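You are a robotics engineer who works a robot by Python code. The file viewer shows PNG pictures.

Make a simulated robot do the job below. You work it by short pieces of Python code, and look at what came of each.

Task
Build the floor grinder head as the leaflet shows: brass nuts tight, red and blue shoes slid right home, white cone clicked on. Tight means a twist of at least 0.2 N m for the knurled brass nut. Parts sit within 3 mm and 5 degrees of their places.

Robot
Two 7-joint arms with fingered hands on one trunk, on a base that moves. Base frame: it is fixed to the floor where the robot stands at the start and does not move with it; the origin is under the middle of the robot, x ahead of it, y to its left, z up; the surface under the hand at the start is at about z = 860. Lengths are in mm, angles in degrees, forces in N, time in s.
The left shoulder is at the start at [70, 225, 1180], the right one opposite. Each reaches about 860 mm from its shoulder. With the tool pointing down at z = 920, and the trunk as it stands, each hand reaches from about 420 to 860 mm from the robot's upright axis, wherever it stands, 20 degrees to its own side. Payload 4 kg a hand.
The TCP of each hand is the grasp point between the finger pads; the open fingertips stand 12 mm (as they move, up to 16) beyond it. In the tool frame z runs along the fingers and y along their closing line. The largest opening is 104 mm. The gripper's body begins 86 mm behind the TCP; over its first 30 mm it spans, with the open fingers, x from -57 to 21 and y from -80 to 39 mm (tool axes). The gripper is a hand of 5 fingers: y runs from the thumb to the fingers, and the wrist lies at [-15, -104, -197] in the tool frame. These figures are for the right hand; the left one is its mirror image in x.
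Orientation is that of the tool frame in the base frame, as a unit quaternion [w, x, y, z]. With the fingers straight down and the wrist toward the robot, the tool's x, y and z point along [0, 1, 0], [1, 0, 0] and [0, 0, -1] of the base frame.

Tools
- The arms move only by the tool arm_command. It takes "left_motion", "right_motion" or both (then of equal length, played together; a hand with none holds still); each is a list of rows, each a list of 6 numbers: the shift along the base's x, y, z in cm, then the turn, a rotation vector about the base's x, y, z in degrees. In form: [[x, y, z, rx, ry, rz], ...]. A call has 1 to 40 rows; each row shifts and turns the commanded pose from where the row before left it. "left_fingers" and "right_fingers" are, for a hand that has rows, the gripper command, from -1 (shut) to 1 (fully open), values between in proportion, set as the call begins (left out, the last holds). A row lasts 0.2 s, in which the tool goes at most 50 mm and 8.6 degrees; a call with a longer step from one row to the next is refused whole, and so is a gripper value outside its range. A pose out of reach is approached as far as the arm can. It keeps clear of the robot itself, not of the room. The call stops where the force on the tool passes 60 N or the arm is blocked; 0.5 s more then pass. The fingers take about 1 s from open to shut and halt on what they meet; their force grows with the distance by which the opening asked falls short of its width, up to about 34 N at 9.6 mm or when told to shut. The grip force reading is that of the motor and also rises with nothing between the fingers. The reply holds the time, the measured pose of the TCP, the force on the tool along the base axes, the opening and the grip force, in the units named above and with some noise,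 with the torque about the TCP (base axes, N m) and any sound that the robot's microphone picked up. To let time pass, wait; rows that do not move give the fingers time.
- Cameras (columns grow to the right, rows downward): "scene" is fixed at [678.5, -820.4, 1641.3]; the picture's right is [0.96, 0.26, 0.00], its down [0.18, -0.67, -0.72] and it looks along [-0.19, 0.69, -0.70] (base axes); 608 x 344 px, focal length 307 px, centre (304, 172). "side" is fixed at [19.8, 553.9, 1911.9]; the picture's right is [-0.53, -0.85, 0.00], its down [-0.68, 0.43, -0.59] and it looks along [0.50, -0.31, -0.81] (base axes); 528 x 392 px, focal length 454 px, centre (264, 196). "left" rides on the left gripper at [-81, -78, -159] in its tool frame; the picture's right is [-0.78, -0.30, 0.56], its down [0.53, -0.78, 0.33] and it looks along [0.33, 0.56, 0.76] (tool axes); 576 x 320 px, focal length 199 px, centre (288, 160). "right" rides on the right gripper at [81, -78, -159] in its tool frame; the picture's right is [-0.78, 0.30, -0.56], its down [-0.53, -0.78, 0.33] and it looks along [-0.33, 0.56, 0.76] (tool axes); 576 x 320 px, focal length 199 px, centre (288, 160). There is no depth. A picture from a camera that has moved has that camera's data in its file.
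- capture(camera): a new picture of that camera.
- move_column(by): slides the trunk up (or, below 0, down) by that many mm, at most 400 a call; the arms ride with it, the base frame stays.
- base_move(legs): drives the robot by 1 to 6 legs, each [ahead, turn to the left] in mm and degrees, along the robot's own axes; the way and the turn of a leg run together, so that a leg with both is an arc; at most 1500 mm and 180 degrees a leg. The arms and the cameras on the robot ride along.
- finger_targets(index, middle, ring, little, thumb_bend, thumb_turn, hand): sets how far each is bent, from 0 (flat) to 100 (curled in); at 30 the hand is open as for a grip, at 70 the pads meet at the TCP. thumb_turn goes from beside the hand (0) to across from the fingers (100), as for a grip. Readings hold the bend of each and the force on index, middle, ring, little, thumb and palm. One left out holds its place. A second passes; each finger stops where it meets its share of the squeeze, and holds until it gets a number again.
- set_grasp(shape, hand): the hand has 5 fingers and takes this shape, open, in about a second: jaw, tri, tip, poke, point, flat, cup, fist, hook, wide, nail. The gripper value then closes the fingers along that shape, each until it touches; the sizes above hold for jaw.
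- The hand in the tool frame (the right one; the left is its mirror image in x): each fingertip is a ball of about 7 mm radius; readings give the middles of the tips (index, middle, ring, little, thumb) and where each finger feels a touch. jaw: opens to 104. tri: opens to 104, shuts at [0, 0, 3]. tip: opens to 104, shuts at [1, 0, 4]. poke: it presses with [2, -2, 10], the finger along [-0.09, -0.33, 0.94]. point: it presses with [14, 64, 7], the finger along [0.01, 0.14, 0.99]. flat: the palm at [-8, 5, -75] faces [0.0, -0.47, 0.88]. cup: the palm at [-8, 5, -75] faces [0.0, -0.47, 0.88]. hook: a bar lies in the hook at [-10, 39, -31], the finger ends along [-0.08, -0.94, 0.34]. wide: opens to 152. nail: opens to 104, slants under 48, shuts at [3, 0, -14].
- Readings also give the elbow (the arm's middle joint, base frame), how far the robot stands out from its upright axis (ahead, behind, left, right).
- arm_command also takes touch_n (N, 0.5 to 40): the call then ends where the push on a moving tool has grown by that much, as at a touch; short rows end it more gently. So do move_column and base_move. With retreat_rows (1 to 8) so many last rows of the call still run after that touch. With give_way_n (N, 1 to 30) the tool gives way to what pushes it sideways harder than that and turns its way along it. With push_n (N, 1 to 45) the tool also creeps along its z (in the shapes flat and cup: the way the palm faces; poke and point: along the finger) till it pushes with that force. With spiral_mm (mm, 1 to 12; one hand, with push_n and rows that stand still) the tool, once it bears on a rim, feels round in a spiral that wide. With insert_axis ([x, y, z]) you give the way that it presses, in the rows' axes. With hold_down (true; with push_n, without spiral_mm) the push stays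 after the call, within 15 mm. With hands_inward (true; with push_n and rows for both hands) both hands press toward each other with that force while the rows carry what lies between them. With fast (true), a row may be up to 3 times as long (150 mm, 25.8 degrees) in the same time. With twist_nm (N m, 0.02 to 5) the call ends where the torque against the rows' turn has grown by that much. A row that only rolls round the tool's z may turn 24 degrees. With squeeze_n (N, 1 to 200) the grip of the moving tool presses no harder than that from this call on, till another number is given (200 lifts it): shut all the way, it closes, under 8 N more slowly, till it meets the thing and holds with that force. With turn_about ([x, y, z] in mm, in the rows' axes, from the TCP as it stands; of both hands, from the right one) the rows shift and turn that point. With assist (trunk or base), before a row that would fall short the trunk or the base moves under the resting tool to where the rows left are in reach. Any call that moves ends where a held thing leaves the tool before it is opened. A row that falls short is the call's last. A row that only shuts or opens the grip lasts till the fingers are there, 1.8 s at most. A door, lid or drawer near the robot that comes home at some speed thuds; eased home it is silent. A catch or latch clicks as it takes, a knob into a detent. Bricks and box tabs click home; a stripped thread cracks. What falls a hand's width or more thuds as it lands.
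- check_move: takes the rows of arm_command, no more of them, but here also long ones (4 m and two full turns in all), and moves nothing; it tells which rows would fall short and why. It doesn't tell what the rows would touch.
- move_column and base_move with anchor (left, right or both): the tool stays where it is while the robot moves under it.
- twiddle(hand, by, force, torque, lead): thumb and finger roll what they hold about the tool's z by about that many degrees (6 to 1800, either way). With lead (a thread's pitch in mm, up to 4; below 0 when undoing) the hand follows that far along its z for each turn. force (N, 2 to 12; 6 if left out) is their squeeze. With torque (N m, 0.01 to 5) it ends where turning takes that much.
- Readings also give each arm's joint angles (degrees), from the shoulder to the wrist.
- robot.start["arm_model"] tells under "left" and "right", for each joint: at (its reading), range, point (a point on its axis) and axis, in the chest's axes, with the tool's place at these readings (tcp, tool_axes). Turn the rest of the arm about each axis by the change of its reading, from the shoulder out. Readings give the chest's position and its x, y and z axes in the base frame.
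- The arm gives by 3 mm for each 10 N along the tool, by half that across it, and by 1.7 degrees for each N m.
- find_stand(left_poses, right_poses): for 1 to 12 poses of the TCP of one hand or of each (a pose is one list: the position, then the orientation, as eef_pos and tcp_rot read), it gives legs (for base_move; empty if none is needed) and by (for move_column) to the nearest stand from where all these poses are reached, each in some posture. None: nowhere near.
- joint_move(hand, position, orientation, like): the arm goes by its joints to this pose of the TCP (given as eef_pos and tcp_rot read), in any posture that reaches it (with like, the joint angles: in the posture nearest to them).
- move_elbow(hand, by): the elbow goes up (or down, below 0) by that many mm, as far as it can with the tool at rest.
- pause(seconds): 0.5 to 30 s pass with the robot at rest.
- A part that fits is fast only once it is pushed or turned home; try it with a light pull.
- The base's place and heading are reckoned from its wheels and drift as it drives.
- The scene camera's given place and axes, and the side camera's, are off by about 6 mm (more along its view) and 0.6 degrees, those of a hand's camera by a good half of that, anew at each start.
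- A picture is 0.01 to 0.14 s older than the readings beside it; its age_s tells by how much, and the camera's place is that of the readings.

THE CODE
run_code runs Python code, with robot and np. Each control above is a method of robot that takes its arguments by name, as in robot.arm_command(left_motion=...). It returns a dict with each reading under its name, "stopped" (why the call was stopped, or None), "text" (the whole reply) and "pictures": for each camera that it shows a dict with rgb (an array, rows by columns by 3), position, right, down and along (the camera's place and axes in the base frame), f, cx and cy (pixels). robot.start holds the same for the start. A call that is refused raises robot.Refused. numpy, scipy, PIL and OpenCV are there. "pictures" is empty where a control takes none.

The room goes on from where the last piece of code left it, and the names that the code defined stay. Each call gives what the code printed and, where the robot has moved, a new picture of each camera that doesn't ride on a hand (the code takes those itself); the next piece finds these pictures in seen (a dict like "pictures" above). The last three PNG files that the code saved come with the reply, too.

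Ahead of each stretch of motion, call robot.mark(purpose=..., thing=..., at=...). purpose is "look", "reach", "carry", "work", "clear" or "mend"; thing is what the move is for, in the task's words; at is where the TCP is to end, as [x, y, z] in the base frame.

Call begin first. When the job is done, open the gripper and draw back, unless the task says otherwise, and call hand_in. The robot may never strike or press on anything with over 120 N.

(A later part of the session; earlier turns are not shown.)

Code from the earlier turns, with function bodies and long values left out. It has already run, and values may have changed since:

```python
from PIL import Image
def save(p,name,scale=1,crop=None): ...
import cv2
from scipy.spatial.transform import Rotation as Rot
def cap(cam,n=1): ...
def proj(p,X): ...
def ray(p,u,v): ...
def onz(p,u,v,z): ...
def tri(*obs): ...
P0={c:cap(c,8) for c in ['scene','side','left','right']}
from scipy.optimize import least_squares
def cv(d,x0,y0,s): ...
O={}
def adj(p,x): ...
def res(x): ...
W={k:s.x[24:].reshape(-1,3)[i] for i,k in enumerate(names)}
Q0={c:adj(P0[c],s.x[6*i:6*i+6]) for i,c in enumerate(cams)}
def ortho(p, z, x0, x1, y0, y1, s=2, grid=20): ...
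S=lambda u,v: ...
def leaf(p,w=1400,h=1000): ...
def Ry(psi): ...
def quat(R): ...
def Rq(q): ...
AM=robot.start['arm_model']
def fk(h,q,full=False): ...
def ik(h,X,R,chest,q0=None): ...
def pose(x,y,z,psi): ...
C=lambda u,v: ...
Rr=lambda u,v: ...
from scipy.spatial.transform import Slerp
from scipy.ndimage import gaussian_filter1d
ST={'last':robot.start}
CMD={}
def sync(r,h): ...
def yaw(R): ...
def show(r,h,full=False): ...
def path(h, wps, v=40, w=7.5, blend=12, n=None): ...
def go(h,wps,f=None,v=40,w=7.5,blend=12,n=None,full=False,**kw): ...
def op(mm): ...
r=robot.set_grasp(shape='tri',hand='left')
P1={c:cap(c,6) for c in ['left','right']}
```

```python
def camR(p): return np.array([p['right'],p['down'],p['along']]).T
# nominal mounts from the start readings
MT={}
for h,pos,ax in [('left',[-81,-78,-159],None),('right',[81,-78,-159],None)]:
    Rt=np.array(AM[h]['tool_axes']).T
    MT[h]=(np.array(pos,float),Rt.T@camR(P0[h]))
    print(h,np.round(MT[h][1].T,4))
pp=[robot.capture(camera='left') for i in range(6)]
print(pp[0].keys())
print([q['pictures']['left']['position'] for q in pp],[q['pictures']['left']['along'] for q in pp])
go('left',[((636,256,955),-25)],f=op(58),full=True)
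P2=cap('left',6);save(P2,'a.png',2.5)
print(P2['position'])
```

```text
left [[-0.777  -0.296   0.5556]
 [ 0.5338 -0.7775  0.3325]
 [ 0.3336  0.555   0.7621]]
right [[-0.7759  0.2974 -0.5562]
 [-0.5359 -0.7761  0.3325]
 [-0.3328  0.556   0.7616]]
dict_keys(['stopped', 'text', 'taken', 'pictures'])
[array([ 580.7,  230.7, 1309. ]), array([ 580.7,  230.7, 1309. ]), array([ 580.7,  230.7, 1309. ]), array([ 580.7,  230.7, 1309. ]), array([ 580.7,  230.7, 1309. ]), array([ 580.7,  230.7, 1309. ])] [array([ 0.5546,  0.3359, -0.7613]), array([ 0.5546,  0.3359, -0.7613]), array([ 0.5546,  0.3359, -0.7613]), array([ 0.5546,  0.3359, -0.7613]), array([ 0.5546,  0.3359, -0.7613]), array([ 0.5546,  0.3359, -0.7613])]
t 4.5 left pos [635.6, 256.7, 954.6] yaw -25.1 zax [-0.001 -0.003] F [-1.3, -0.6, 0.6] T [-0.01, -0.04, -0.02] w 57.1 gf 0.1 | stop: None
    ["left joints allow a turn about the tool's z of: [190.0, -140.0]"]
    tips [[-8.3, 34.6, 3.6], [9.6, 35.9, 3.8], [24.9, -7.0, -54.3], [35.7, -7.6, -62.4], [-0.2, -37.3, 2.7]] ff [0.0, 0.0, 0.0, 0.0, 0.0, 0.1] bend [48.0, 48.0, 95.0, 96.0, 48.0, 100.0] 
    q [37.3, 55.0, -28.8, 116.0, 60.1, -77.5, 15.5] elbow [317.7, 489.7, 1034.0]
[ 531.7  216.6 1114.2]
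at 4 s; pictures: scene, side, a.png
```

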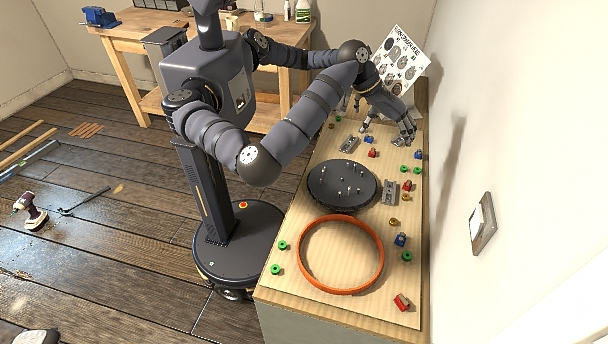

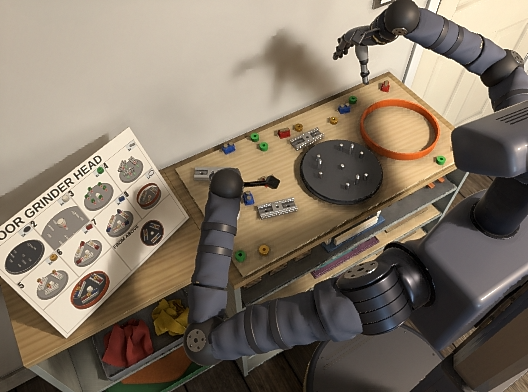

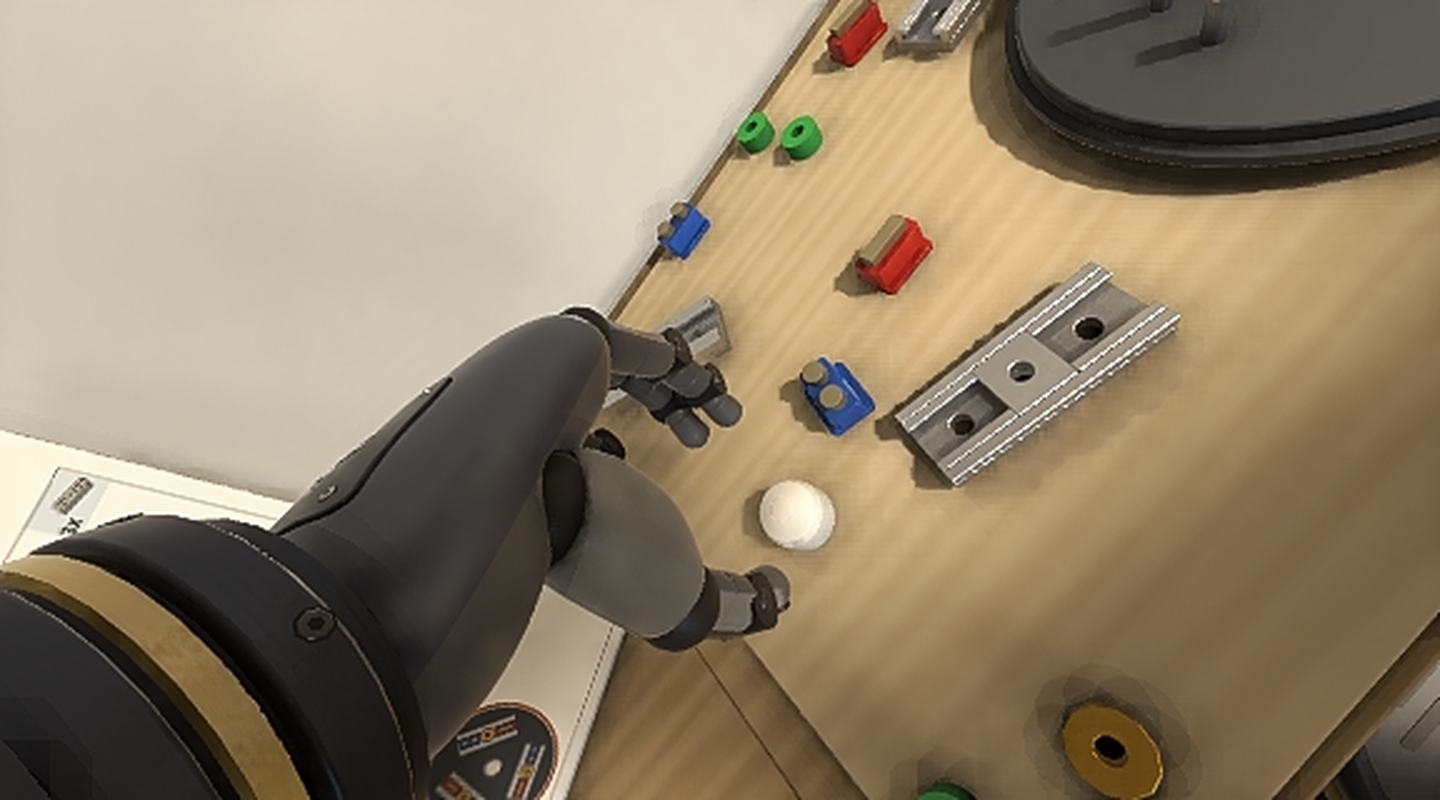

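```python
def zoom(p,c,half=40,s=10,lines=(),pts=(),hy=None,gain=1):
    c=np.array(c,float)
    if len(c)==3: c=proj(p,c)[0]
    hy=hy or half
    x0,y0=int(round(c[0]-half)),int(round(c[1]-hy))
    im=np.array(Image.fromarray(p['rgb']).crop((x0,y0,x0+2*half,y0+2*hy)).resize((2*half*s,2*hy*s),Image.BICUBIC))
    if gain!=1: im=(255*(im/255.)**(1/gain)).astype(np.uint8)
    for Ln in lines:
        uv=(proj(p,Ln)-[x0,y0])*s-.5
        cv2.polylines(im,[np.int32(uv*16)],False,(255,0,255),1,cv2.LINE_AA,4)
    for X in pts:
        uv=((proj(p,X)[0] if len(X)==3 else np.array(X))-[x0,y0])*s
        cv2.drawMarker(im,tuple(np.int32(uv)),(0,255,255),cv2.MARKER_CROSS,12,1)
    cv2.putText(im,'%d,%d x%d'%(x0,y0,s),(3,14),0,.5,(255,255,0),1)
    return im
def circ(c,r,R=np.eye(3),n=48):
    a=np.linspace(0,2*np.pi,n+1);return np.array(c,float)+np.c_[r*np.cos(a),r*np.sin(a),0*a]@R.T
def hcat(*ims):
    H=max(i.shape[0] for i in ims);return np.hstack([np.pad(i,((0,H-i.shape[0]),(0,4),(0,0))) for i in ims])
save(zoom(P2,(385,160),95,8,hy=80),'a.png')
P2s=cap('side',6)
save(hcat(zoom(P2,(318,206),24,14),zoom(P1['left'],(396,217),24,14)),'b.png')
save(zoom(P2,(440,40),130,6,hy=42,gain=1.6),'c.png')
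```

```text
at 4 s; pictures: a.png, b.png, c.png
```

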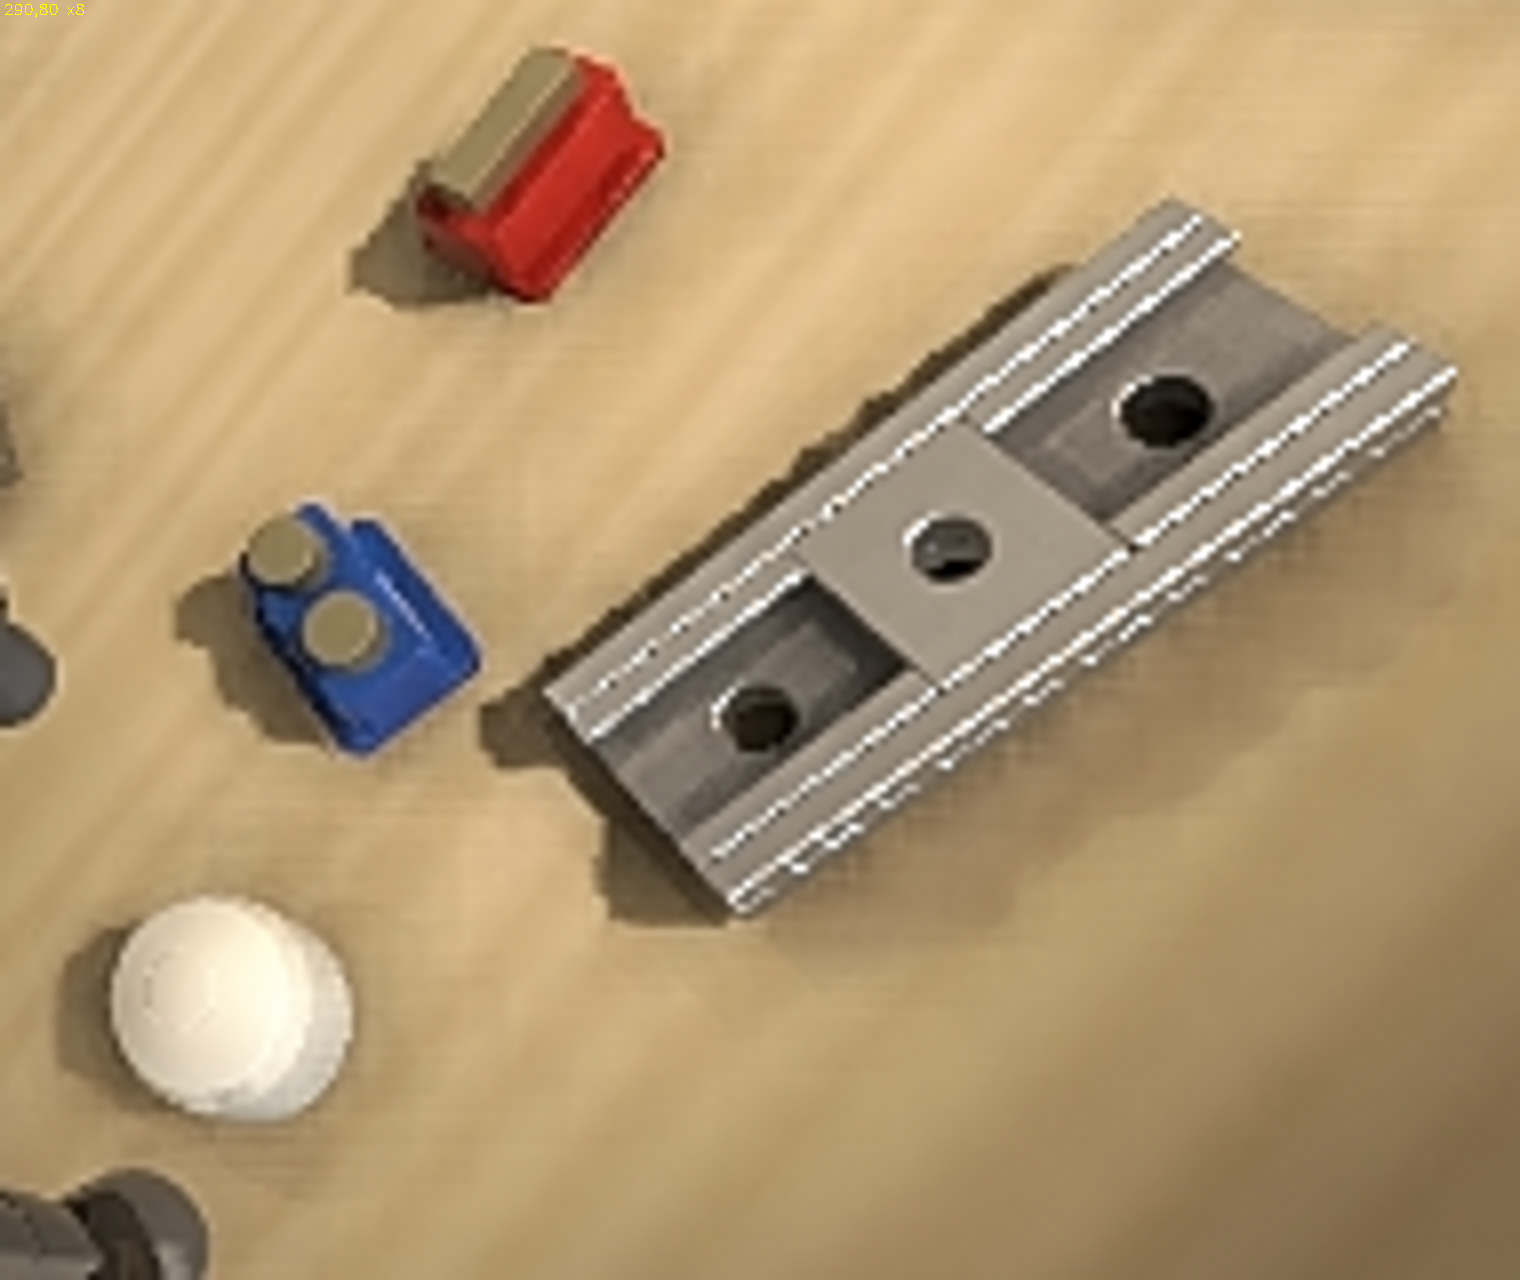

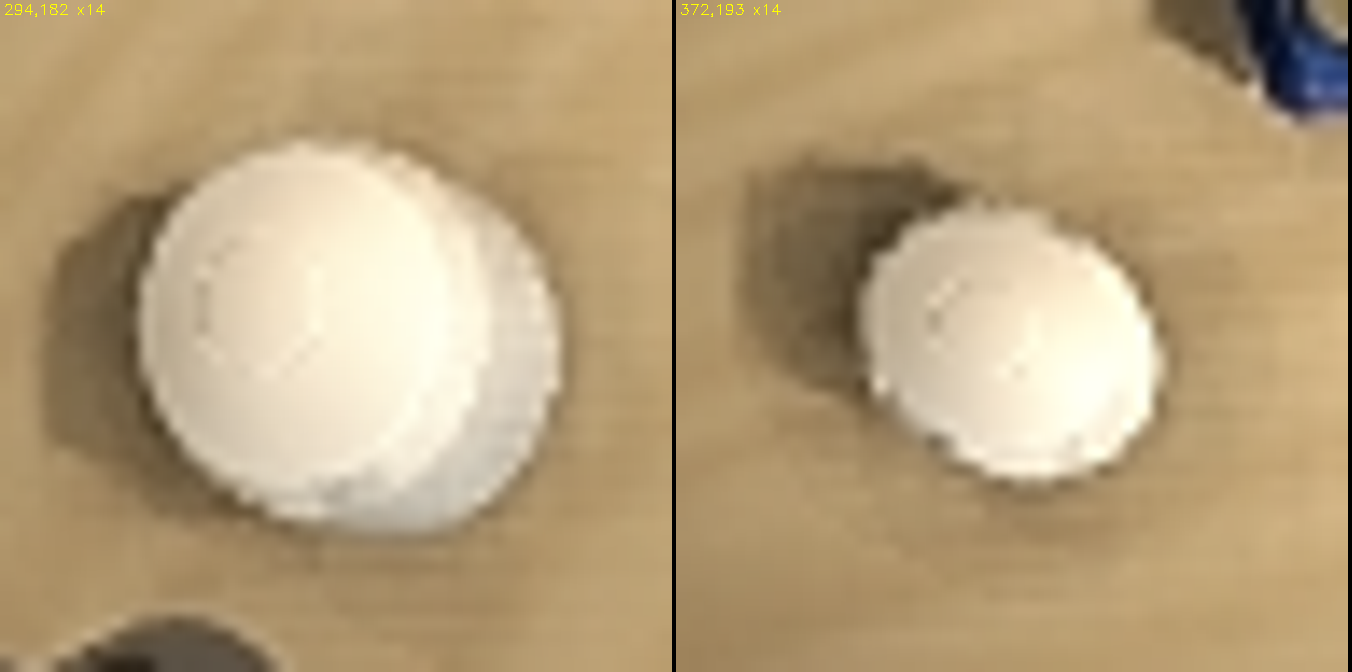

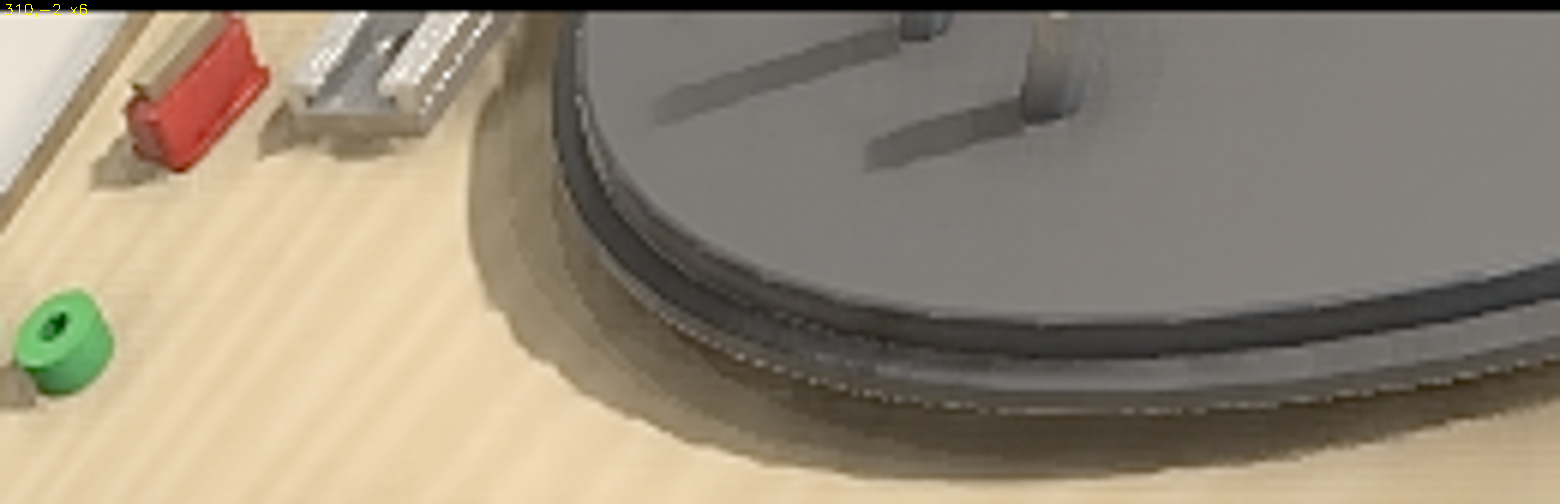

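```python
from scipy.ndimage import map_coordinates
from scipy.spatial import ConvexHull
CH={'green':[-.85,1,0],'brass':[.6,0,-1],'red':[1,-1.2,0],'blue':[-.6,0,1],'white':[-.6,0,1],'grey':[1/3,1/3,1/3],'orange':[1,-1.2,0]}
def chan(p,k): return p['rgb'].astype(float)@np.array(CH[k])
def hull2(p,X):
    uv=proj(p,X);h=ConvexHull(uv);return uv[h.vertices]
def resamp(poly,n):
    Q=np.r_[poly,poly[:1]];d=np.r_[0,np.cumsum(np.linalg.norm(np.diff(Q,axis=0),axis=1))]
    s=(np.arange(n)+.5)/n*d[-1];i=np.searchsorted(d,s)-1
    t=(Q[i+1]-Q[i]);t/=np.linalg.norm(t,axis=1)[:,None]+1e-12
    return np.c_[np.interp(s,d,Q[:,0]),np.interp(s,d,Q[:,1])],np.c_[t[:,1],-t[:,0]]
def sdist(poly,E):
    a=poly;t=np.roll(poly,-1,0)-poly;t/=np.linalg.norm(t,axis=1)[:,None]+1e-12;n=np.c_[t[:,1],-t[:,0]]
    return np.max(((E[:,None]-a[None])*n[None]).sum(2),1)
def edges(img,uv,nn,rad,sign=-1,thr=8):
    ts=np.arange(-rad-1,rad+1.01,.2);S=uv[:,None]+ts[None,:,None]*nn[:,None]-.5
    v=map_coordinates(img,[S[...,1],S[...,0]],order=1,mode='constant',cval=np.nan)
    g=gaussian_filter1d(v,2.5,axis=1,order=1)/.2
    g=np.abs(g) if sign==0 else g*sign
    ok=~np.isnan(g).any(1);g=np.nan_to_num(g);g[:,:5]=0;g[:,-5:]=0
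    i=np.argmax(g*np.exp(-.5*(ts/rad)**2*.5),1);k=np.arange(len(i));i=np.clip(i,1,len(ts)-2)
    a,b,c=g[k,i-1],g[k,i],g[k,i+1];off=np.clip(.5*(a-c)/(a-2*b+c-1e-9),-1,1)
    ok&=(b>thr)&(i>5)&(i<len(ts)-6)
    return (uv+(ts[i]+.2*off)[:,None]*nn)[ok],b[ok]
def fitsil(ps,model,x0,k,rads=(4,2.5,1.5,1.2),sign=-1,n=64,thr=8,prior=None,keep=None):
    # convex outline of model(x) against edges of colour channel k in pictures ps
    x=np.array(x0,float);ims=[chan(p,k) for p in ps]
    for rad in rads:
        Es=[]
        for p,im in zip(ps,ims):
            E=edges(im,*resamp(hull2(p,model(x)),n),rad,sign,thr)[0]
            Es.append(E[keep(p,E)] if keep else E)
        def f(y):
            r=[sdist(hull2(p,model(y)),E) for p,E in zip(ps,Es) if len(E)]
            if prior is not None: r.append((y-x0)*np.array(prior))
            return np.concatenate(r)
        s=least_squares(f,x,loss='soft_l1',f_scale=.25,diff_step=None);x=s.x
    return x,float(np.median(np.abs(s.fun))),sum(len(E) for E in Es)
def cyl(c,r,h,R=np.eye(3)):
    c=np.array(c,float);return np.r_[circ(c,r,R)[:-1],circ(c-R[:,2]*h,r,R)[:-1]]  # c is the top centre
VW=[dict(p=P0['scene'],cam='scene',ep=0,obs={}),dict(p=P0['side'],cam='side',ep=0,obs={}),dict(p=P0['left'],cam='left',ep=0,obs={}),dict(p=P0['right'],cam='right',ep=0,obs={}),dict(p=P1['left'],cam='left',ep=1,obs={}),dict(p=P1['right'],cam='right',ep=1,obs={}),dict(p=P2,cam='left',ep=1,obs={})]
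vis=[['gA','gB','gC','gD','gE','gF','nA','nB','nC'],['gB','gC','gD','gE','gF','nA','nB','nC'],['gA','gB','gC','nA','nB'],['gB','gC','gD','nB','nC','gE'],['gA','gB','gC','nA','nB'],['gB','gC','gD','nB','nC'],['gB','gC','nA']]
for V,ks in zip(VW,vis):
    for k in ks:
        z=W[k][2];h=14 if k[0]=='g' else 12
        x,e,n=fitsil([V['p']],lambda x:cyl([x[0],x[1],z],x[2],h),[*W[k][:2],13],'green' if k[0]=='g' else 'brass',rads=(3,2,1.5,1.2))
        V['obs'][k]=proj(V['p'],[x[0],x[1],z])[0]
        print(V['cam'],V['ep'],k,np.round(x,1),round(e,2),n)
```

```text
scene 0 gA [526.5 303.1   8.5] 0.4 64
scene 0 gB [814.3  52.8   9.9] 0.21 64
scene 0 gC [861.3  56.4  10.4] 0.2 64
scene 0 gD [ 836.6 -307.6   10.6] 0.24 64
scene 0 gE [ 490.4 -365.6   10. ] 0.35 64
scene 0 gF [ 495.3 -442.1   10.4] 0.38 64
scene 0 nA [510.9 238.2  11.5] 0.14 64
scene 0 nB [826.6 -85.9  12.2] 0.1 64
scene 0 nC [ 793.9 -199.7   12.9] 0.23 64
side 0 gB [813.6  53.9  10.4] 0.26 64
side 0 gC [862.6  56.7  10.8] 0.23 64
side 0 gD [ 833.9 -307.3    9.8] 0.2 64
side 0 gE [ 485.7 -362.7   10.9] 0.23 64
side 0 gF [ 490.9 -439.8   10.5] 0.31 64
side 0 nA [507.8 246.7  12.5] 0.1 64
side 0 nB [823.9 -81.8  12. ] 0.13 64
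side 0 nC [ 788.  -192.7   10.4] 0.18 63
left 0 gA [523.2 303.9  12.2] 0.1 64
left 0 gB [810.6  54.2  11.7] 0.21 64
left 0 gC [858.8  57.1  11.9] 0.21 64
left 0 nA [506.6 244.1  12.1] 0.23 64
left 0 nB [822.8 -82.8  11.7] 0.15 64
right 0 gB [808.6  58.   11.5] 0.14 64
right 0 gC [857.4  62.   11.5] 0.15 64
right 0 gD [ 837.3 -305.6    9.8] 0.32 64
right 0 nB [822.4 -79.3  11.9] 0.09 64
right 0 nC [ 791.2 -194.2   12.9] 0.2 64
right 0 gE [ 490.4 -368.     9.3] 0.36 45
left 1 gA [523.1 305.7  12.3] 0.2 64
left 1 gB [809.6  56.3  11.7] 0.18 64
left 1 gC [857.7  58.8  11.8] 0.23 64
left 1 nA [506.3 245.5  11.8] 0.27 63
left 1 nB [821.6 -81.1  12.1] 0.16 64
right 1 gB [809.6  56.9  11.9] 0.17 64
right 1 gC [857.6  60.5  11.9] 0.16 64
right 1 gD [ 836.5 -306.3   10.1] 0.36 64
right 1 nB [822.3 -80.7  12.1] 0.15 64
right 1 nC [ 790.4 -194.    12.1] 0.15 61
left 1 gB [807.9  58.   11.4] 0.18 64
left 1 gC [856.5  60.4  11.3] 0.2 64
left 1 nA [505.3 246.2  12.6] 0.43 48
at 4 s; pictures: none, as the robot has not moved
```

```python
for V,c in zip(VW[:4],['scene','side','left','right']):
    for k,v in O[c].items():
        if k[0] in 'rb' or k in('c','p1','p2','p3','p4','p5','p6','s1','s2','s3'): V['obs'][k]=np.array(v)
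d=cv(dict(r1=(1208,533),r2=(904,370),r3=(1364,140),bFL=(800,361)),0,0,2.5);VW[4]['obs'].update(d)
d=cv(dict(r2=(60,171),r3=(489,453),c=(365,670),p1=(240,613),s1=(307,577),p2=(367,546),p3=(485,598),s2=(487,651),p4=(482,703),p6=(211,788),bFL=(41,44)),0,0,2.5);VW[5]['obs'].update(d)
VW[6]['obs'].update(cv(dict(r1=(949,548)),290,80,8))
def adjc(p,x):  # change of the mount, in the camera's own frame
    q=dict(p);C=camR(p);q['position']=np.array(p['position'])+C@x[:3]
    C=C@Rot.from_rotvec(np.radians(x[3:6])).as_matrix();q['right'],q['down'],q['along']=C.T;return q
def shift(p,e):
    q=dict(p);R=Rot.from_euler('z',e[2],degrees=True).as_matrix();o=np.array([600,0,0])
    q['position']=R@(np.array(p['position'])-o)+o+[e[0],e[1],0]
    for k in ['right','down','along']: q[k]=R@np.array(p[k])
    return q
CN=['scene','side','left','right'];DM={c:np.zeros(6) for c in CN};EP=np.zeros(3)
def BA(extra=None,verbose=True):
    global EP
    names=sorted({k for V in VW for k in V['obs'] if sum(k in U['obs'] for U in VW)>1});nv=len(VW)
    for k in names:
        if k not in W: W[k]=tri(*[(V['p'],*V['obs'][k]) for V in VW if k in V['obs']])[0]
    ix=[[names.index(k) for k in V['obs'] if k in names] for V in VW];uv=[np.array([V['obs'][k] for k in V['obs'] if k in names]) for V in VW]
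    sg=[np.array([V.get('sg',.25) if k[0] in 'gnrhP' else .5 for k in V['obs'] if k in names])[:,None]*(1.6 if V['cam'] in('scene','side') else 1) for V in VW]
    def cam(x,i):
        V=VW[i];q=V['p'];j=CN.index(V['cam'])
        if j>1: q=adj(q,x[27+6*i:33+6*i])
        q=adjc(q,x[6*j:6*j+6])
        return shift(q,x[24:27]) if V['ep']==0 else q
    def res(x):
        X=x[27+6*nv:].reshape(-1,3);r=[]
        for j in range(4):
            s=1 if j<2 else .55;r+=[x[6*j:6*j+3]/(np.array([3.5,3.5,5])*s),x[6*j+3:6*j+6]/(.4*s)]
        r.append(x[24:27]/[4,4,.3])
        for i in range(nv):
            r+=[x[27+6*i:30+6*i]/.4,x[30+6*i:33+6*i]/.08,((proj(cam(x,i),X[ix[i]])-uv[i])/sg[i]).ravel()]
        D=dict(zip(names,X))
        for grp in (['gA','gB','gC','gD','gE','gF'],['nA','nB','nC'],['r1','r2','r3'],['p1','p2','p3','p4','p5','p6'],['s1','s2','s3']):
            z=np.array([D[k][2] for k in grp]);r.append((z-z.mean())/.3)
        if extra: r.append(extra(D,{c:x[6*j:6*j+6] for j,c in enumerate(CN)}))
        return np.concatenate(r)
    x0=np.r_[np.concatenate([DM[c] for c in CN]),EP,np.zeros(6*nv),np.array([W[k] for k in names]).ravel()]
    s=least_squares(res,x0,loss='soft_l1',f_scale=1.5,max_nfev=25);x=s.x
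    for j,c in enumerate(CN): DM[c]=x[6*j:6*j+6]
    EP=x[24:27]
    for i,V in enumerate(VW): V['q']=cam(x,i)
    for i,k in enumerate(names): W[k]=x[27+6*nv+3*i:30+6*nv+3*i]
    cov=np.linalg.inv(s.jac.T@s.jac);sd=np.sqrt(np.diag(cov))
    if verbose:
        for j,c in enumerate(CN): print(c,np.round(DM[c],2),'sd',np.round(sd[6*j:6*j+6],2))
        print('EP',np.round(EP,2),'rms',np.sqrt(np.mean(s.fun**2)))
        print({k:np.round(W[k],1).tolist() for k in names})
        print([round(float(np.sqrt(np.mean((proj(V['q'],[W[k] for k in V['obs'] if k in names])-uv[i])**2))),2) for i,V in enumerate(VW)])
def cor(p,c): 
    q=adjc(p,DM[c]);return shift(q,EP) if c in('scene','side') else q
BA()
ZB=W['gA'][2]-14
ps=[VW[i]['q'] for i in (2,4,6)]
cone=lambda x:np.r_[cyl([x[0],x[1],ZB+x[3]],x[2],x[3]),circ([x[0],x[1],ZB+x[4]],5)]
x,e,n=fitsil(ps,cone,[636,257,16,18,26],'white',prior=[0,0,0,0,.3]);print(x,e,n)
save(hcat(*[zoom(p,[x[0],x[1],885],20,12,lines=[circ([x[0],x[1],ZB],x[2]),circ([x[0],x[1],ZB+x[3]],x[2]),circ([x[0],x[1],ZB+x[4]],5)]) for p in ps]),'a.png')
ql=VW[6]['q'];r=ST['last'];T=np.array(r['left_eef_pos']);Rl=Rq(r['left_tcp_rot'])
tips=[T+Rl@np.array(t) for t in r['left_fingertips']]
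save(zoom(ql,(295,200),55,10,lines=[circ(t,7,camR(ql)) for t in tips]),'b.png')
```

```text
scene [-0.75 -0.2   0.04  0.1  -0.03 -0.17] sd [2.88 2.81 3.44 0.15 0.15 0.2 ]
side [-0.16  0.84 -0.5  -0.04 -0.02 -0.37] sd [2.88 2.96 3.29 0.14 0.13 0.16]
left [-1.92  1.41  1.61  0.11 -0.12 -0.07] sd [1.51 1.46 1.9  0.14 0.14 0.13]
right [ 0.69 -1.44  2.06 -0.19 -0.12  0.5 ] sd [1.53 1.59 1.91 0.15 0.15 0.15]
EP [-0.02  1.03 -0.02] rms 0.5171998649343862
{'bFL': [881.1, 324.2, 872.3], 'bNR': [465.5, -488.0, 865.2], 'c': [609.5, -80.3, 906.5], 'gA': [524.4, 308.8, 886.0], 'gB': [812.7, 58.4, 885.9], 'gC': [860.3, 61.5, 885.9], 'gD': [835.6, -304.2, 886.0], 'gE': [489.9, -363.7, 886.0], 'gF': [493.9, -439.5, 886.0], 'nA': [507.6, 248.4, 881.7], 'nB': [824.9, -79.4, 881.6], 'nC': [792.0, -193.4, 881.6], 'p1': [615.8, -7.6, 914.4], 'p2': [671.0, -40.2, 914.4], 'p3': [669.8, -121.9, 914.3], 'p4': [613.3, -153.1, 914.3], 'p5': [542.8, -111.3, 914.3], 'p6': [544.0, -47.6, 914.3], 'r1': [599.7, 148.0, 886.5], 'r2': [801.7, 241.6, 886.6], 'r3': [769.9, -72.2, 886.5], 's1': [643.1, -24.5, 929.0], 's2': [640.9, -137.2, 928.9], 's3': [542.6, -79.4, 928.9]}
[0.33, 0.27, 0.26, 0.25, 0.21, 0.14, 0.04]
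[645.01749439 259.35070596  16.17809106  18.46041505  26.        ] 0.18300250911859756 192
at 4 s; pictures: a.png, b.png
```

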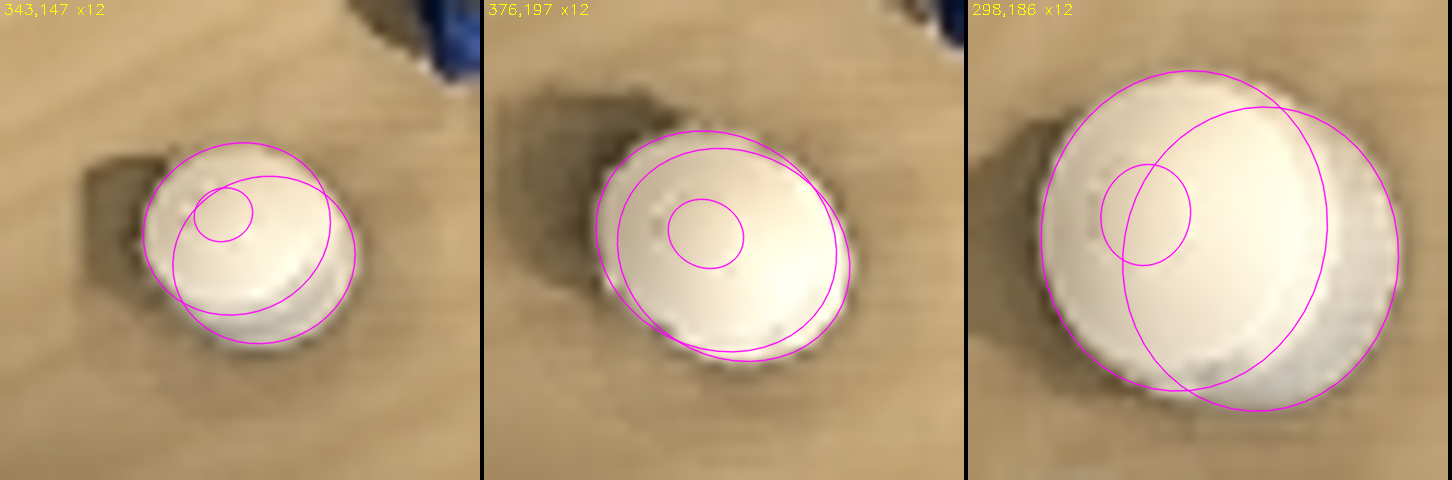

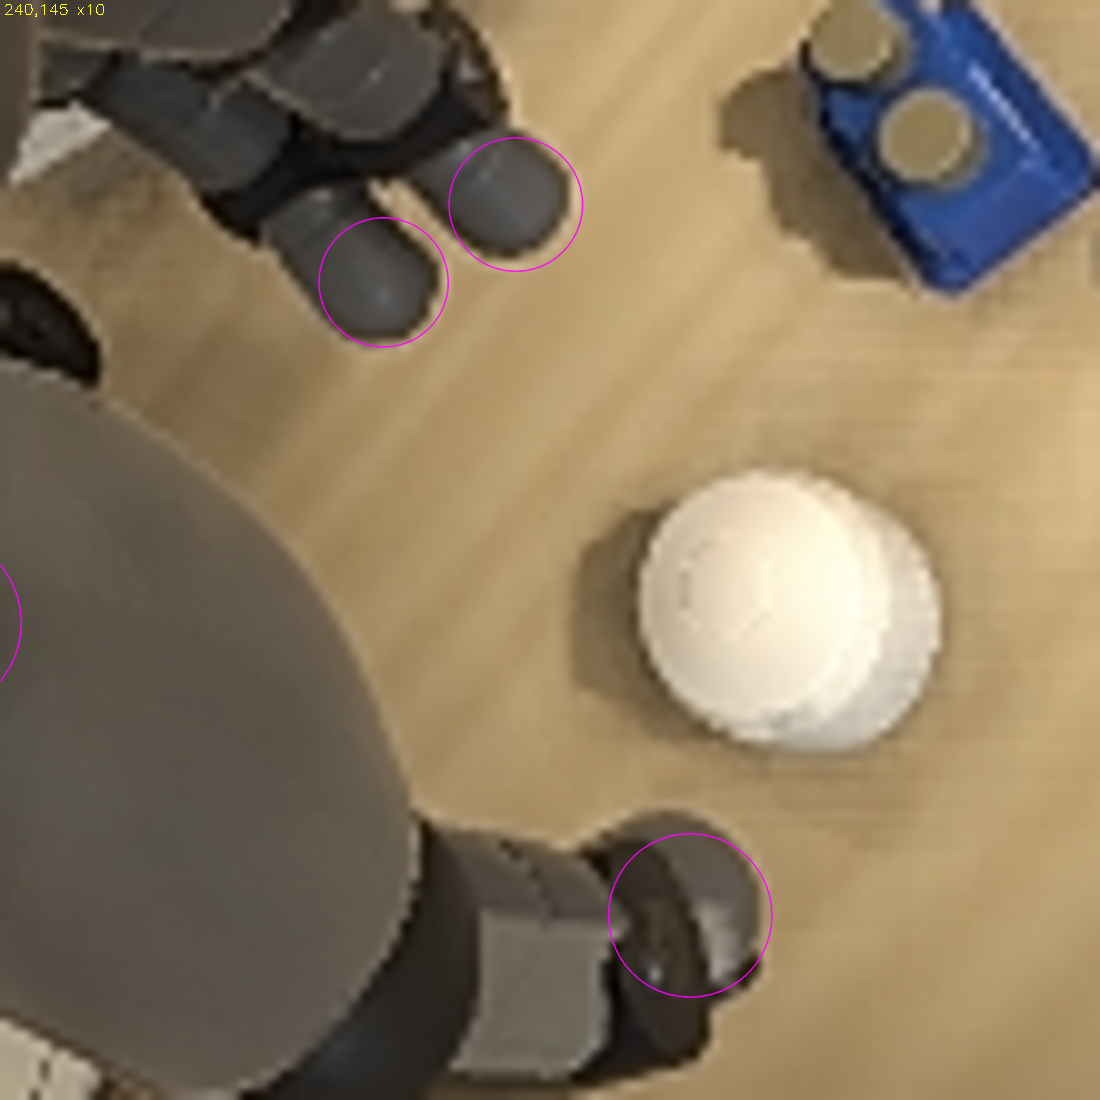

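```python
robot.mark(purpose='reach',thing='white cone',at=[644.5,258.5,884])
go('left',[((644.5,258.5,915),None),((644.5,258.5,892),None)],f=op(48),v=25)
r=robot.arm_command(left_motion=[[0,0,-.2,0,0,0]]*7+[[0,0,.2,0,0,0]],touch_n=2,retreat_rows=1);sync(r,'left');show(r,'left',True)
P3=cap('left',4);save(zoom(P3,(300,200),60,9),'a.png')
```

```text
t 5.7 left pos [646.2, 258.6, 891.3] yaw -25.1 zax [-0.001 -0.003] F [-1.3, -0.3, 0.4] T [0.0, -0.01, -0.01] w 47.7 gf 0.0 | stop: None
    ["left joints allow a turn about the tool's z of: [180.0, -70.0]"]
t 7.8 left pos [645.8, 259.0, 881.1] yaw -25.1 zax [-0.001 -0.003] F [0.1, 0.3, 0.5] T [0.01, 0.01, 0.01] w 47.6 gf 0.1 | stop: stopped in row 8 (left hand): the force on the tool changed by as much as was asked; the commanded pose now lies on the row's line, as far along as the tool got
    ["left joints allow a turn about the tool's z of: [180.0, -150.0]", "stopped in row 8 (left hand): the force on the tool changed by as much as was asked; the commanded pose now lies on the row's line, as far along as the tool got"]
    tips [[-8.4, 31.0, 5.0], [8.5, 31.1, 4.3], [24.9, -7.1, -56.0], [35.7, -7.6, -62.4], [0.2, -32.2, 3.2]] ff [0.2, 0.0, 0.0, 0.0, 0.3, 0.0] bend [51.0, 51.0, 95.0, 96.0, 52.0, 100.0] 
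    q [29.9, 53.2, -31.5, 111.0, 54.1, -67.7, 12.2] elbow [305.7, 485.1, 1014.6]
at 8 s; pictures: scene, side, a.png
```

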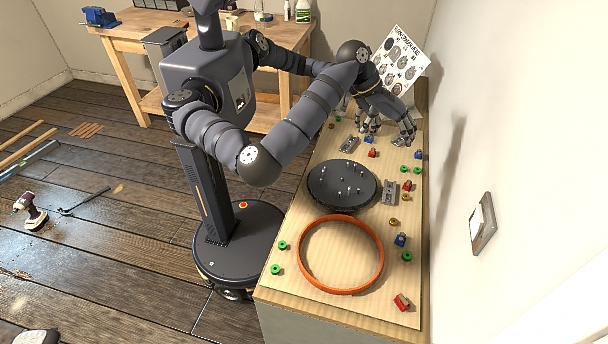

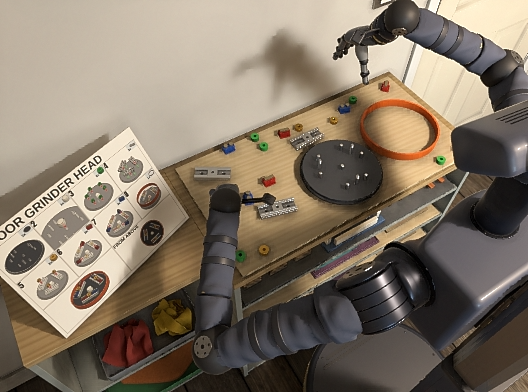

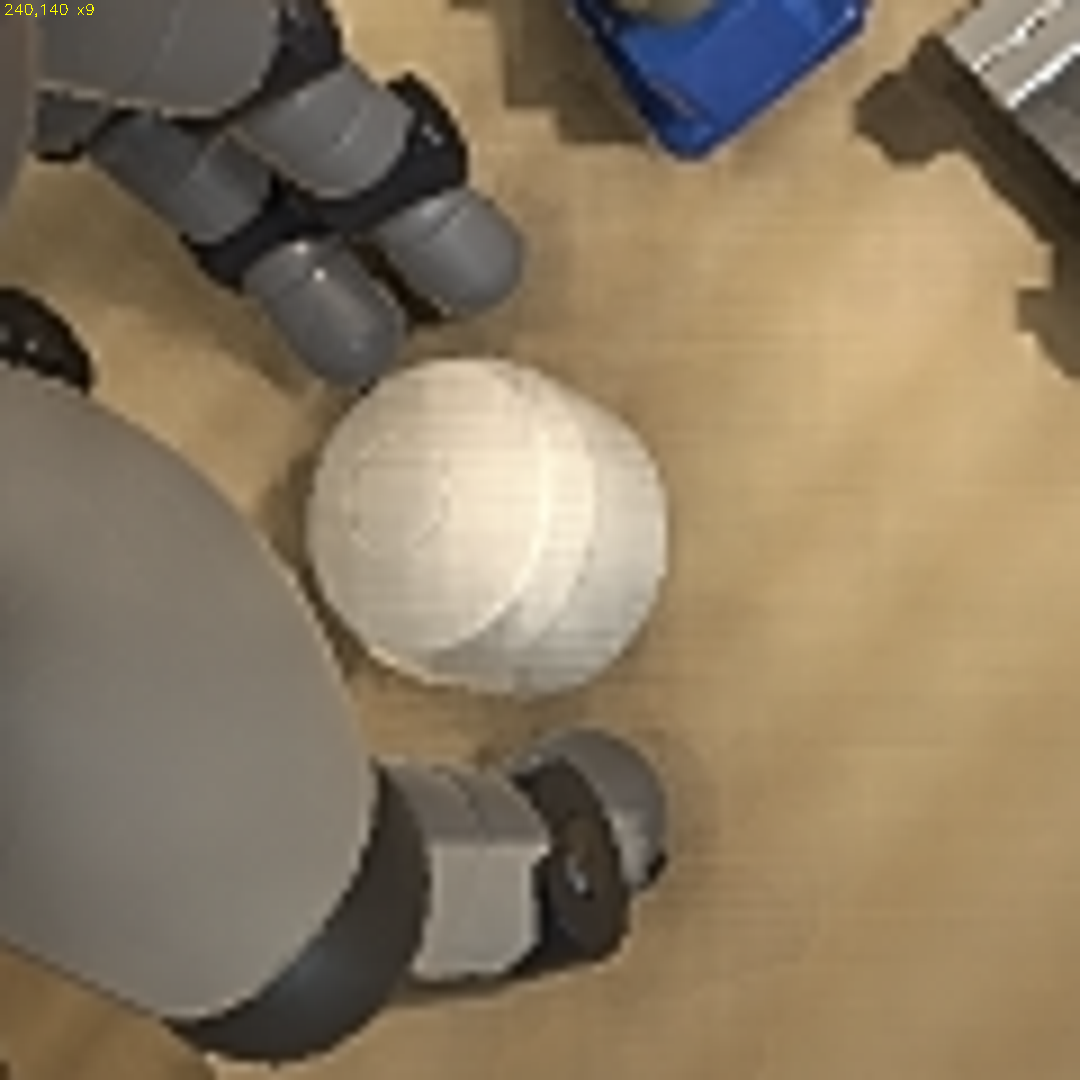

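```python
ZB=870.
r=go('left',[(CMD['left'][0]+[0,0,2.2],None)],f=-1,n=1,squeeze_n=20,full=True)
r=robot.arm_command(left_motion=[[0]*6]*2) if r['left_finger_force']<10 else r
show(r,'left',True)
P4=cap('left',4);save(zoom(P4,(300,200),60,9),'a.png')
```

```text
t 8.5 left pos [645.5, 258.6, 883.4] yaw -24.9 zax [-0.001 -0.006] F [0.0, 0.1, 0.7] T [0.02, 0.0, -0.01] w 36.0 gf 0.1 | stop: None
    ["left joints allow a turn about the tool's z of: [180.0, -150.0]"]
    tips [[-8.6, 24.3, 3.6], [8.4, 23.6, 3.9], [24.9, -7.1, -56.0], [35.7, -7.6, -62.4], [-0.5, -25.7, 3.1]] ff [0.0, 0.0, 0.1, 0.0, 0.0, 0.0] bend [57.0, 57.0, 95.0, 96.0, 54.0, 100.0] 
    q [30.1, 53.2, -31.4, 111.1, 54.3, -68.0, 12.3] elbow [305.7, 485.1, 1014.6]
t 9.6 left pos [645.6, 258.6, 883.5] yaw -24.9 zax [-0.001 -0.006] F [-0.1, 0.4, -0.8] T [0.02, 0.0, -0.01] w 23.9 gf 19.1 | stop: None
    ['left_mean force: [-0.21, 0.03, 0.2]', 'left_touch: [[-9.5, 14.2, 3.6], [6.5, 14.3, 2.9], -, -, [-0.4, -17.1, 2.2]]', 'right_mean force: [0.08, 0.23, 0.04]', "left joints allow a turn about the tool's z of: [180.0, -150.0]"]
    tips [[-9.0, 17.0, 4.2], [8.3, 18.5, 3.0], [24.9, -6.6, -59.3], [36.1, -8.3, -66.1], [0.9, -22.1, 2.7]] ff [9.6, 5.4, 0.1, 0.0, 16.3, 0.0] bend [61.0, 62.0, 98.0, 99.0, 59.0, 100.0] 
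    q [30.1, 53.2, -31.4, 111.0, 54.3, -68.0, 12.3] elbow [305.7, 485.1, 1014.6]
at 10 s; pictures: scene, side, a.png
```

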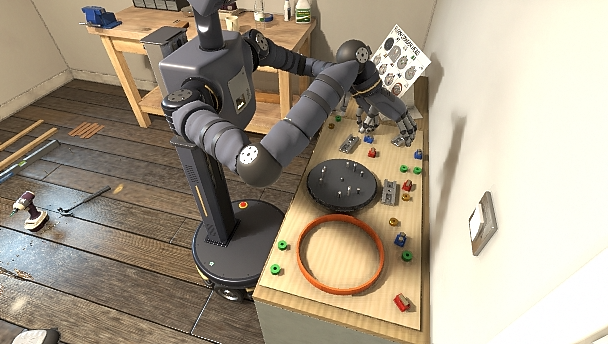

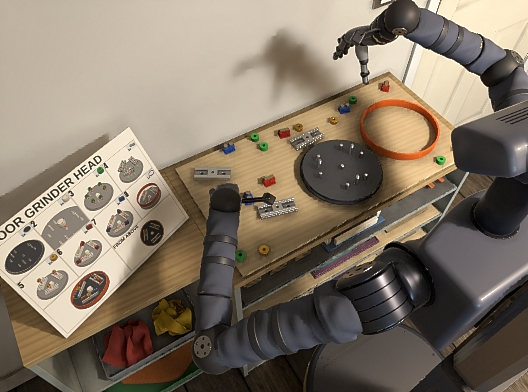

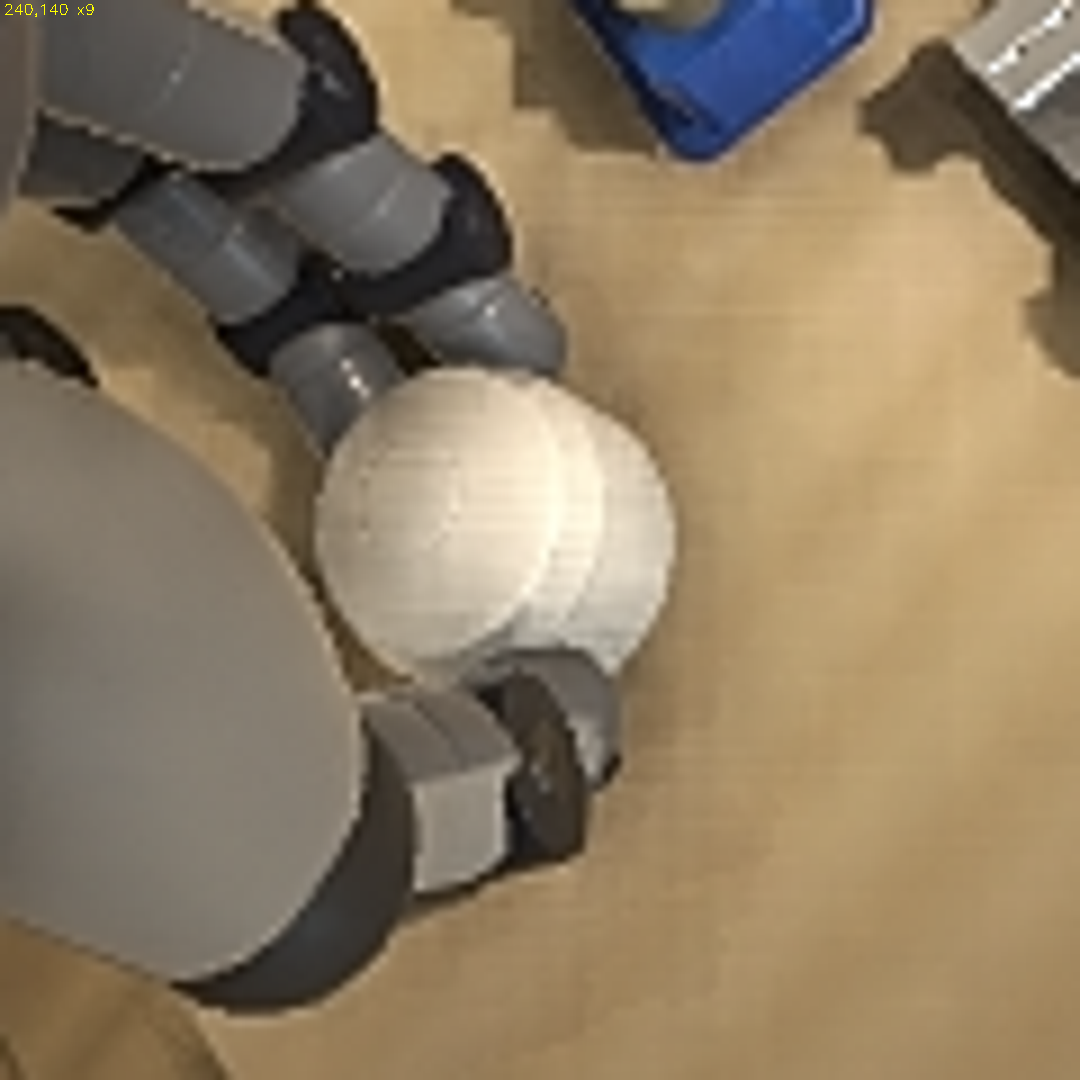

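```python
def tcpcam(p,h):
    # the tool pose that goes with the picture's given camera place
    C=camR(p);R=C@MT[h][1].T;return np.array(p['position'])-R@MT[h][0],R
for nm,p in [('P3',P3),('P4',P4)]:
    q=cor(p,'left');x,e,n=fitsil([q],lambda x:np.r_[cyl([x[0],x[1],ZB+x[3]],x[2],x[3])],[645,259,16,20],'white',prior=[0,0,1,0],keep=lambda p,E:(E[:,1]<208)|(E[:,0]>310))
    T,R=tcpcam(p,'left');print(nm,x,e,n,T,R.T@([x[0],x[1],ZB]-T))
chest=np.array(ST['last']['chest position']);qs=np.array(ST['last']['right_joint angles'])
for tgt,psi in [((490,-364,1000),20),((520,-380,1050),20),((560,-400,1050),0)]:
  for q0 in ([10,50,-10,125,45,-80,10],[40,70,-50,125,50,-60,20]):
    qe,e=ik('right',np.array(tgt),Ry(psi),chest,q0);print(tgt,np.round(qe),round(e,1))
    dev=[]
    for s in np.linspace(0,1,9):
        T,A,pts=fk('right',qs+(qe-qs)*s,True);dev.append(np.round(T+chest).astype(int).tolist())
    print('  ',dev)
rows,_=path('right',[((490,-364,1000),20)])
print(robot.check_move(right_motion=rows)['text'])
```

```text
P3 [644.86047037 261.00054638  16.36603808  19.45909979] 0.18144040095840902 44 [646.1376255  259.85170089 881.93554878] [ 0.53720789 -1.68613758 11.92828078]
P4 [644.3926912  260.80535582  15.99661357  20.29478824] 0.21048411276781775 39 [646.53356741 259.59329299 882.89728096] [ 0.22291709 -2.49551556 12.88798292]
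(490, -364, 1000) [  -2.   48.   34.  135.   71. -102.    2.] 0.0
   [[711, -144, 1158], [653, -19, 1191], [603, 0, 1312], [612, -97, 1419], [665, -245, 1430], [710, -362, 1339], [701, -407, 1199], [624, -394, 1073], [490, -364, 1000]]
(490, -364, 1000) [ 54. 109. -58. 135.  89. -44.  12.] 0.0
   [[711, -144, 1158], [656, -93, 1142], [610, -67, 1187], [605, -88, 1255], [640, -154, 1293], [680, -242, 1266], [679, -322, 1179], [612, -366, 1073], [490, -364, 1000]]
(520, -380, 1050) [  11.   56.   28.  127.   76. -103.    5.] 0.0
   [[711, -144, 1158], [660, -29, 1198], [617, -14, 1324], [627, -112, 1436], [678, -261, 1455], [723, -380, 1372], [719, -425, 1239], [647, -410, 1119], [520, -380, 1050]]
(520, -380, 1050) [ 58. 104. -49. 127.  97. -56.   7.] 0.0
   [[711, -144, 1158], [660, -84, 1158], [619, -60, 1224], [623, -94, 1311], [666, -180, 1357], [709, -283, 1327], [709, -363, 1232], [642, -396, 1122], [520, -380, 1050]]
(560, -400, 1050) [  17.   60.   17.  124.   63. -100.   22.] 0.0
   [[711, -144, 1158], [669, -35, 1193], [633, -15, 1308], [644, -100, 1417], [691, -240, 1444], [734, -363, 1374], [734, -424, 1249], [673, -425, 1127], [560, -400, 1050]]
(560, -400, 1050) [ 52.  96. -41. 124.  80. -66.  34.] 0.0
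   [[711, -144, 1158], [669, -77, 1163], [637, -51, 1233], [646, -89, 1319], [689, -179, 1361], [730, -283, 1329], [731, -364, 1236], [671, -403, 1128], [560, -400, 1050]]
every row is in reach
right fingertips at the last pose, as now bent (base frame): [[543.0, -339.0, 996.0], [550.0, -354.0, 995.0], [556.0, -370.0, 999.0], [559.0, -385.0, 1018.0], [435.0, -385.0, 998.0]]
at 10 s; pictures: scene, side
```

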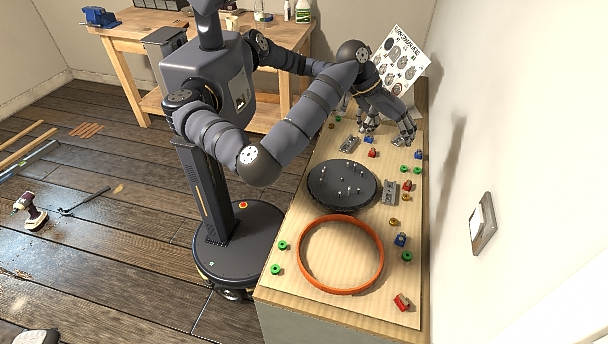

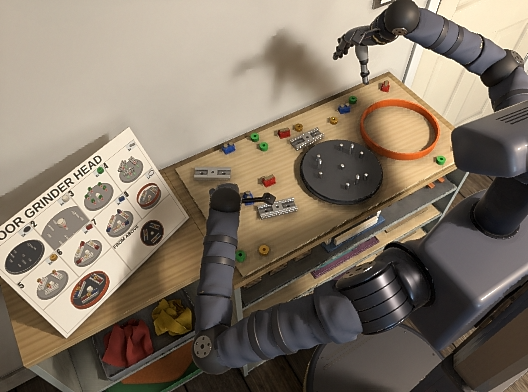

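```python
PAIR={'left':[],'right':[]}
def look(h,n=4):
    p=cap(h,n);r=ST['last'];R=Rq(r[h+'_tcp_rot']);T=np.array(r[h+'_eef_pos'])
    PAIR[h].append(np.r_[R.T@(p['position']-T),np.degrees(Rot.from_matrix((R@MT[h][1]).T@camR(p)).as_rotvec())])
    p['r']={k:v for k,v in r.items() if k!='pictures'};p['h']=h
    return p
robot.mark(purpose='reach',thing='green spacer',at=[490,-364,1000])
qe,e=ik('right',np.array([490,-364,1000]),Ry(10),chest,[45,100,-55,135,65,-45,30]);print(qe,e)
try:
    r=robot.joint_move(hand='right',position=[490,-364,1000],orientation=quat(Ry(10)),like=[float(x) for x in qe]);ST['last']=r;sync(r,'right');show(r,'right',True)
except robot.Refused as ex: print(ex)
```

```text
[ 49.38652787 110.16731928 -53.43248007 138.15912496  78.8982594
 -45.34193973  30.57393956] 0.000968127534596862
t 14.5 right pos [491.3, -363.8, 998.8] yaw 9.8 zax [-0.004  0.001] F [-0.8, 0.4, 0.2] T [-0.01, 0.0, -0.02] w 103.9 gf 0.2 | stop: None
    ['left_touch: [[-9.2, 14.4, 4.5], [6.2, 13.1, 3.6], -, -, [-0.8, -16.9, 2.4]]']
    tips [[6.0, 58.0, 2.3], [-12.1, 59.8, 3.4], [-27.6, 58.9, 0.2], [-42.3, 57.6, -18.4], [0.0, -59.3, 2.9]] ff [0.0, 0.1, 0.1, 0.1, 0.0, 0.0] bend [30.0, 30.0, 30.0, 30.0, 30.0, 97.0] 
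    q [48.5, 110.4, -52.4, 138.0, 79.5, -45.3, 30.6] elbow [120.0, -536.2, 1255.4]
at 15 s; pictures: scene, side
```

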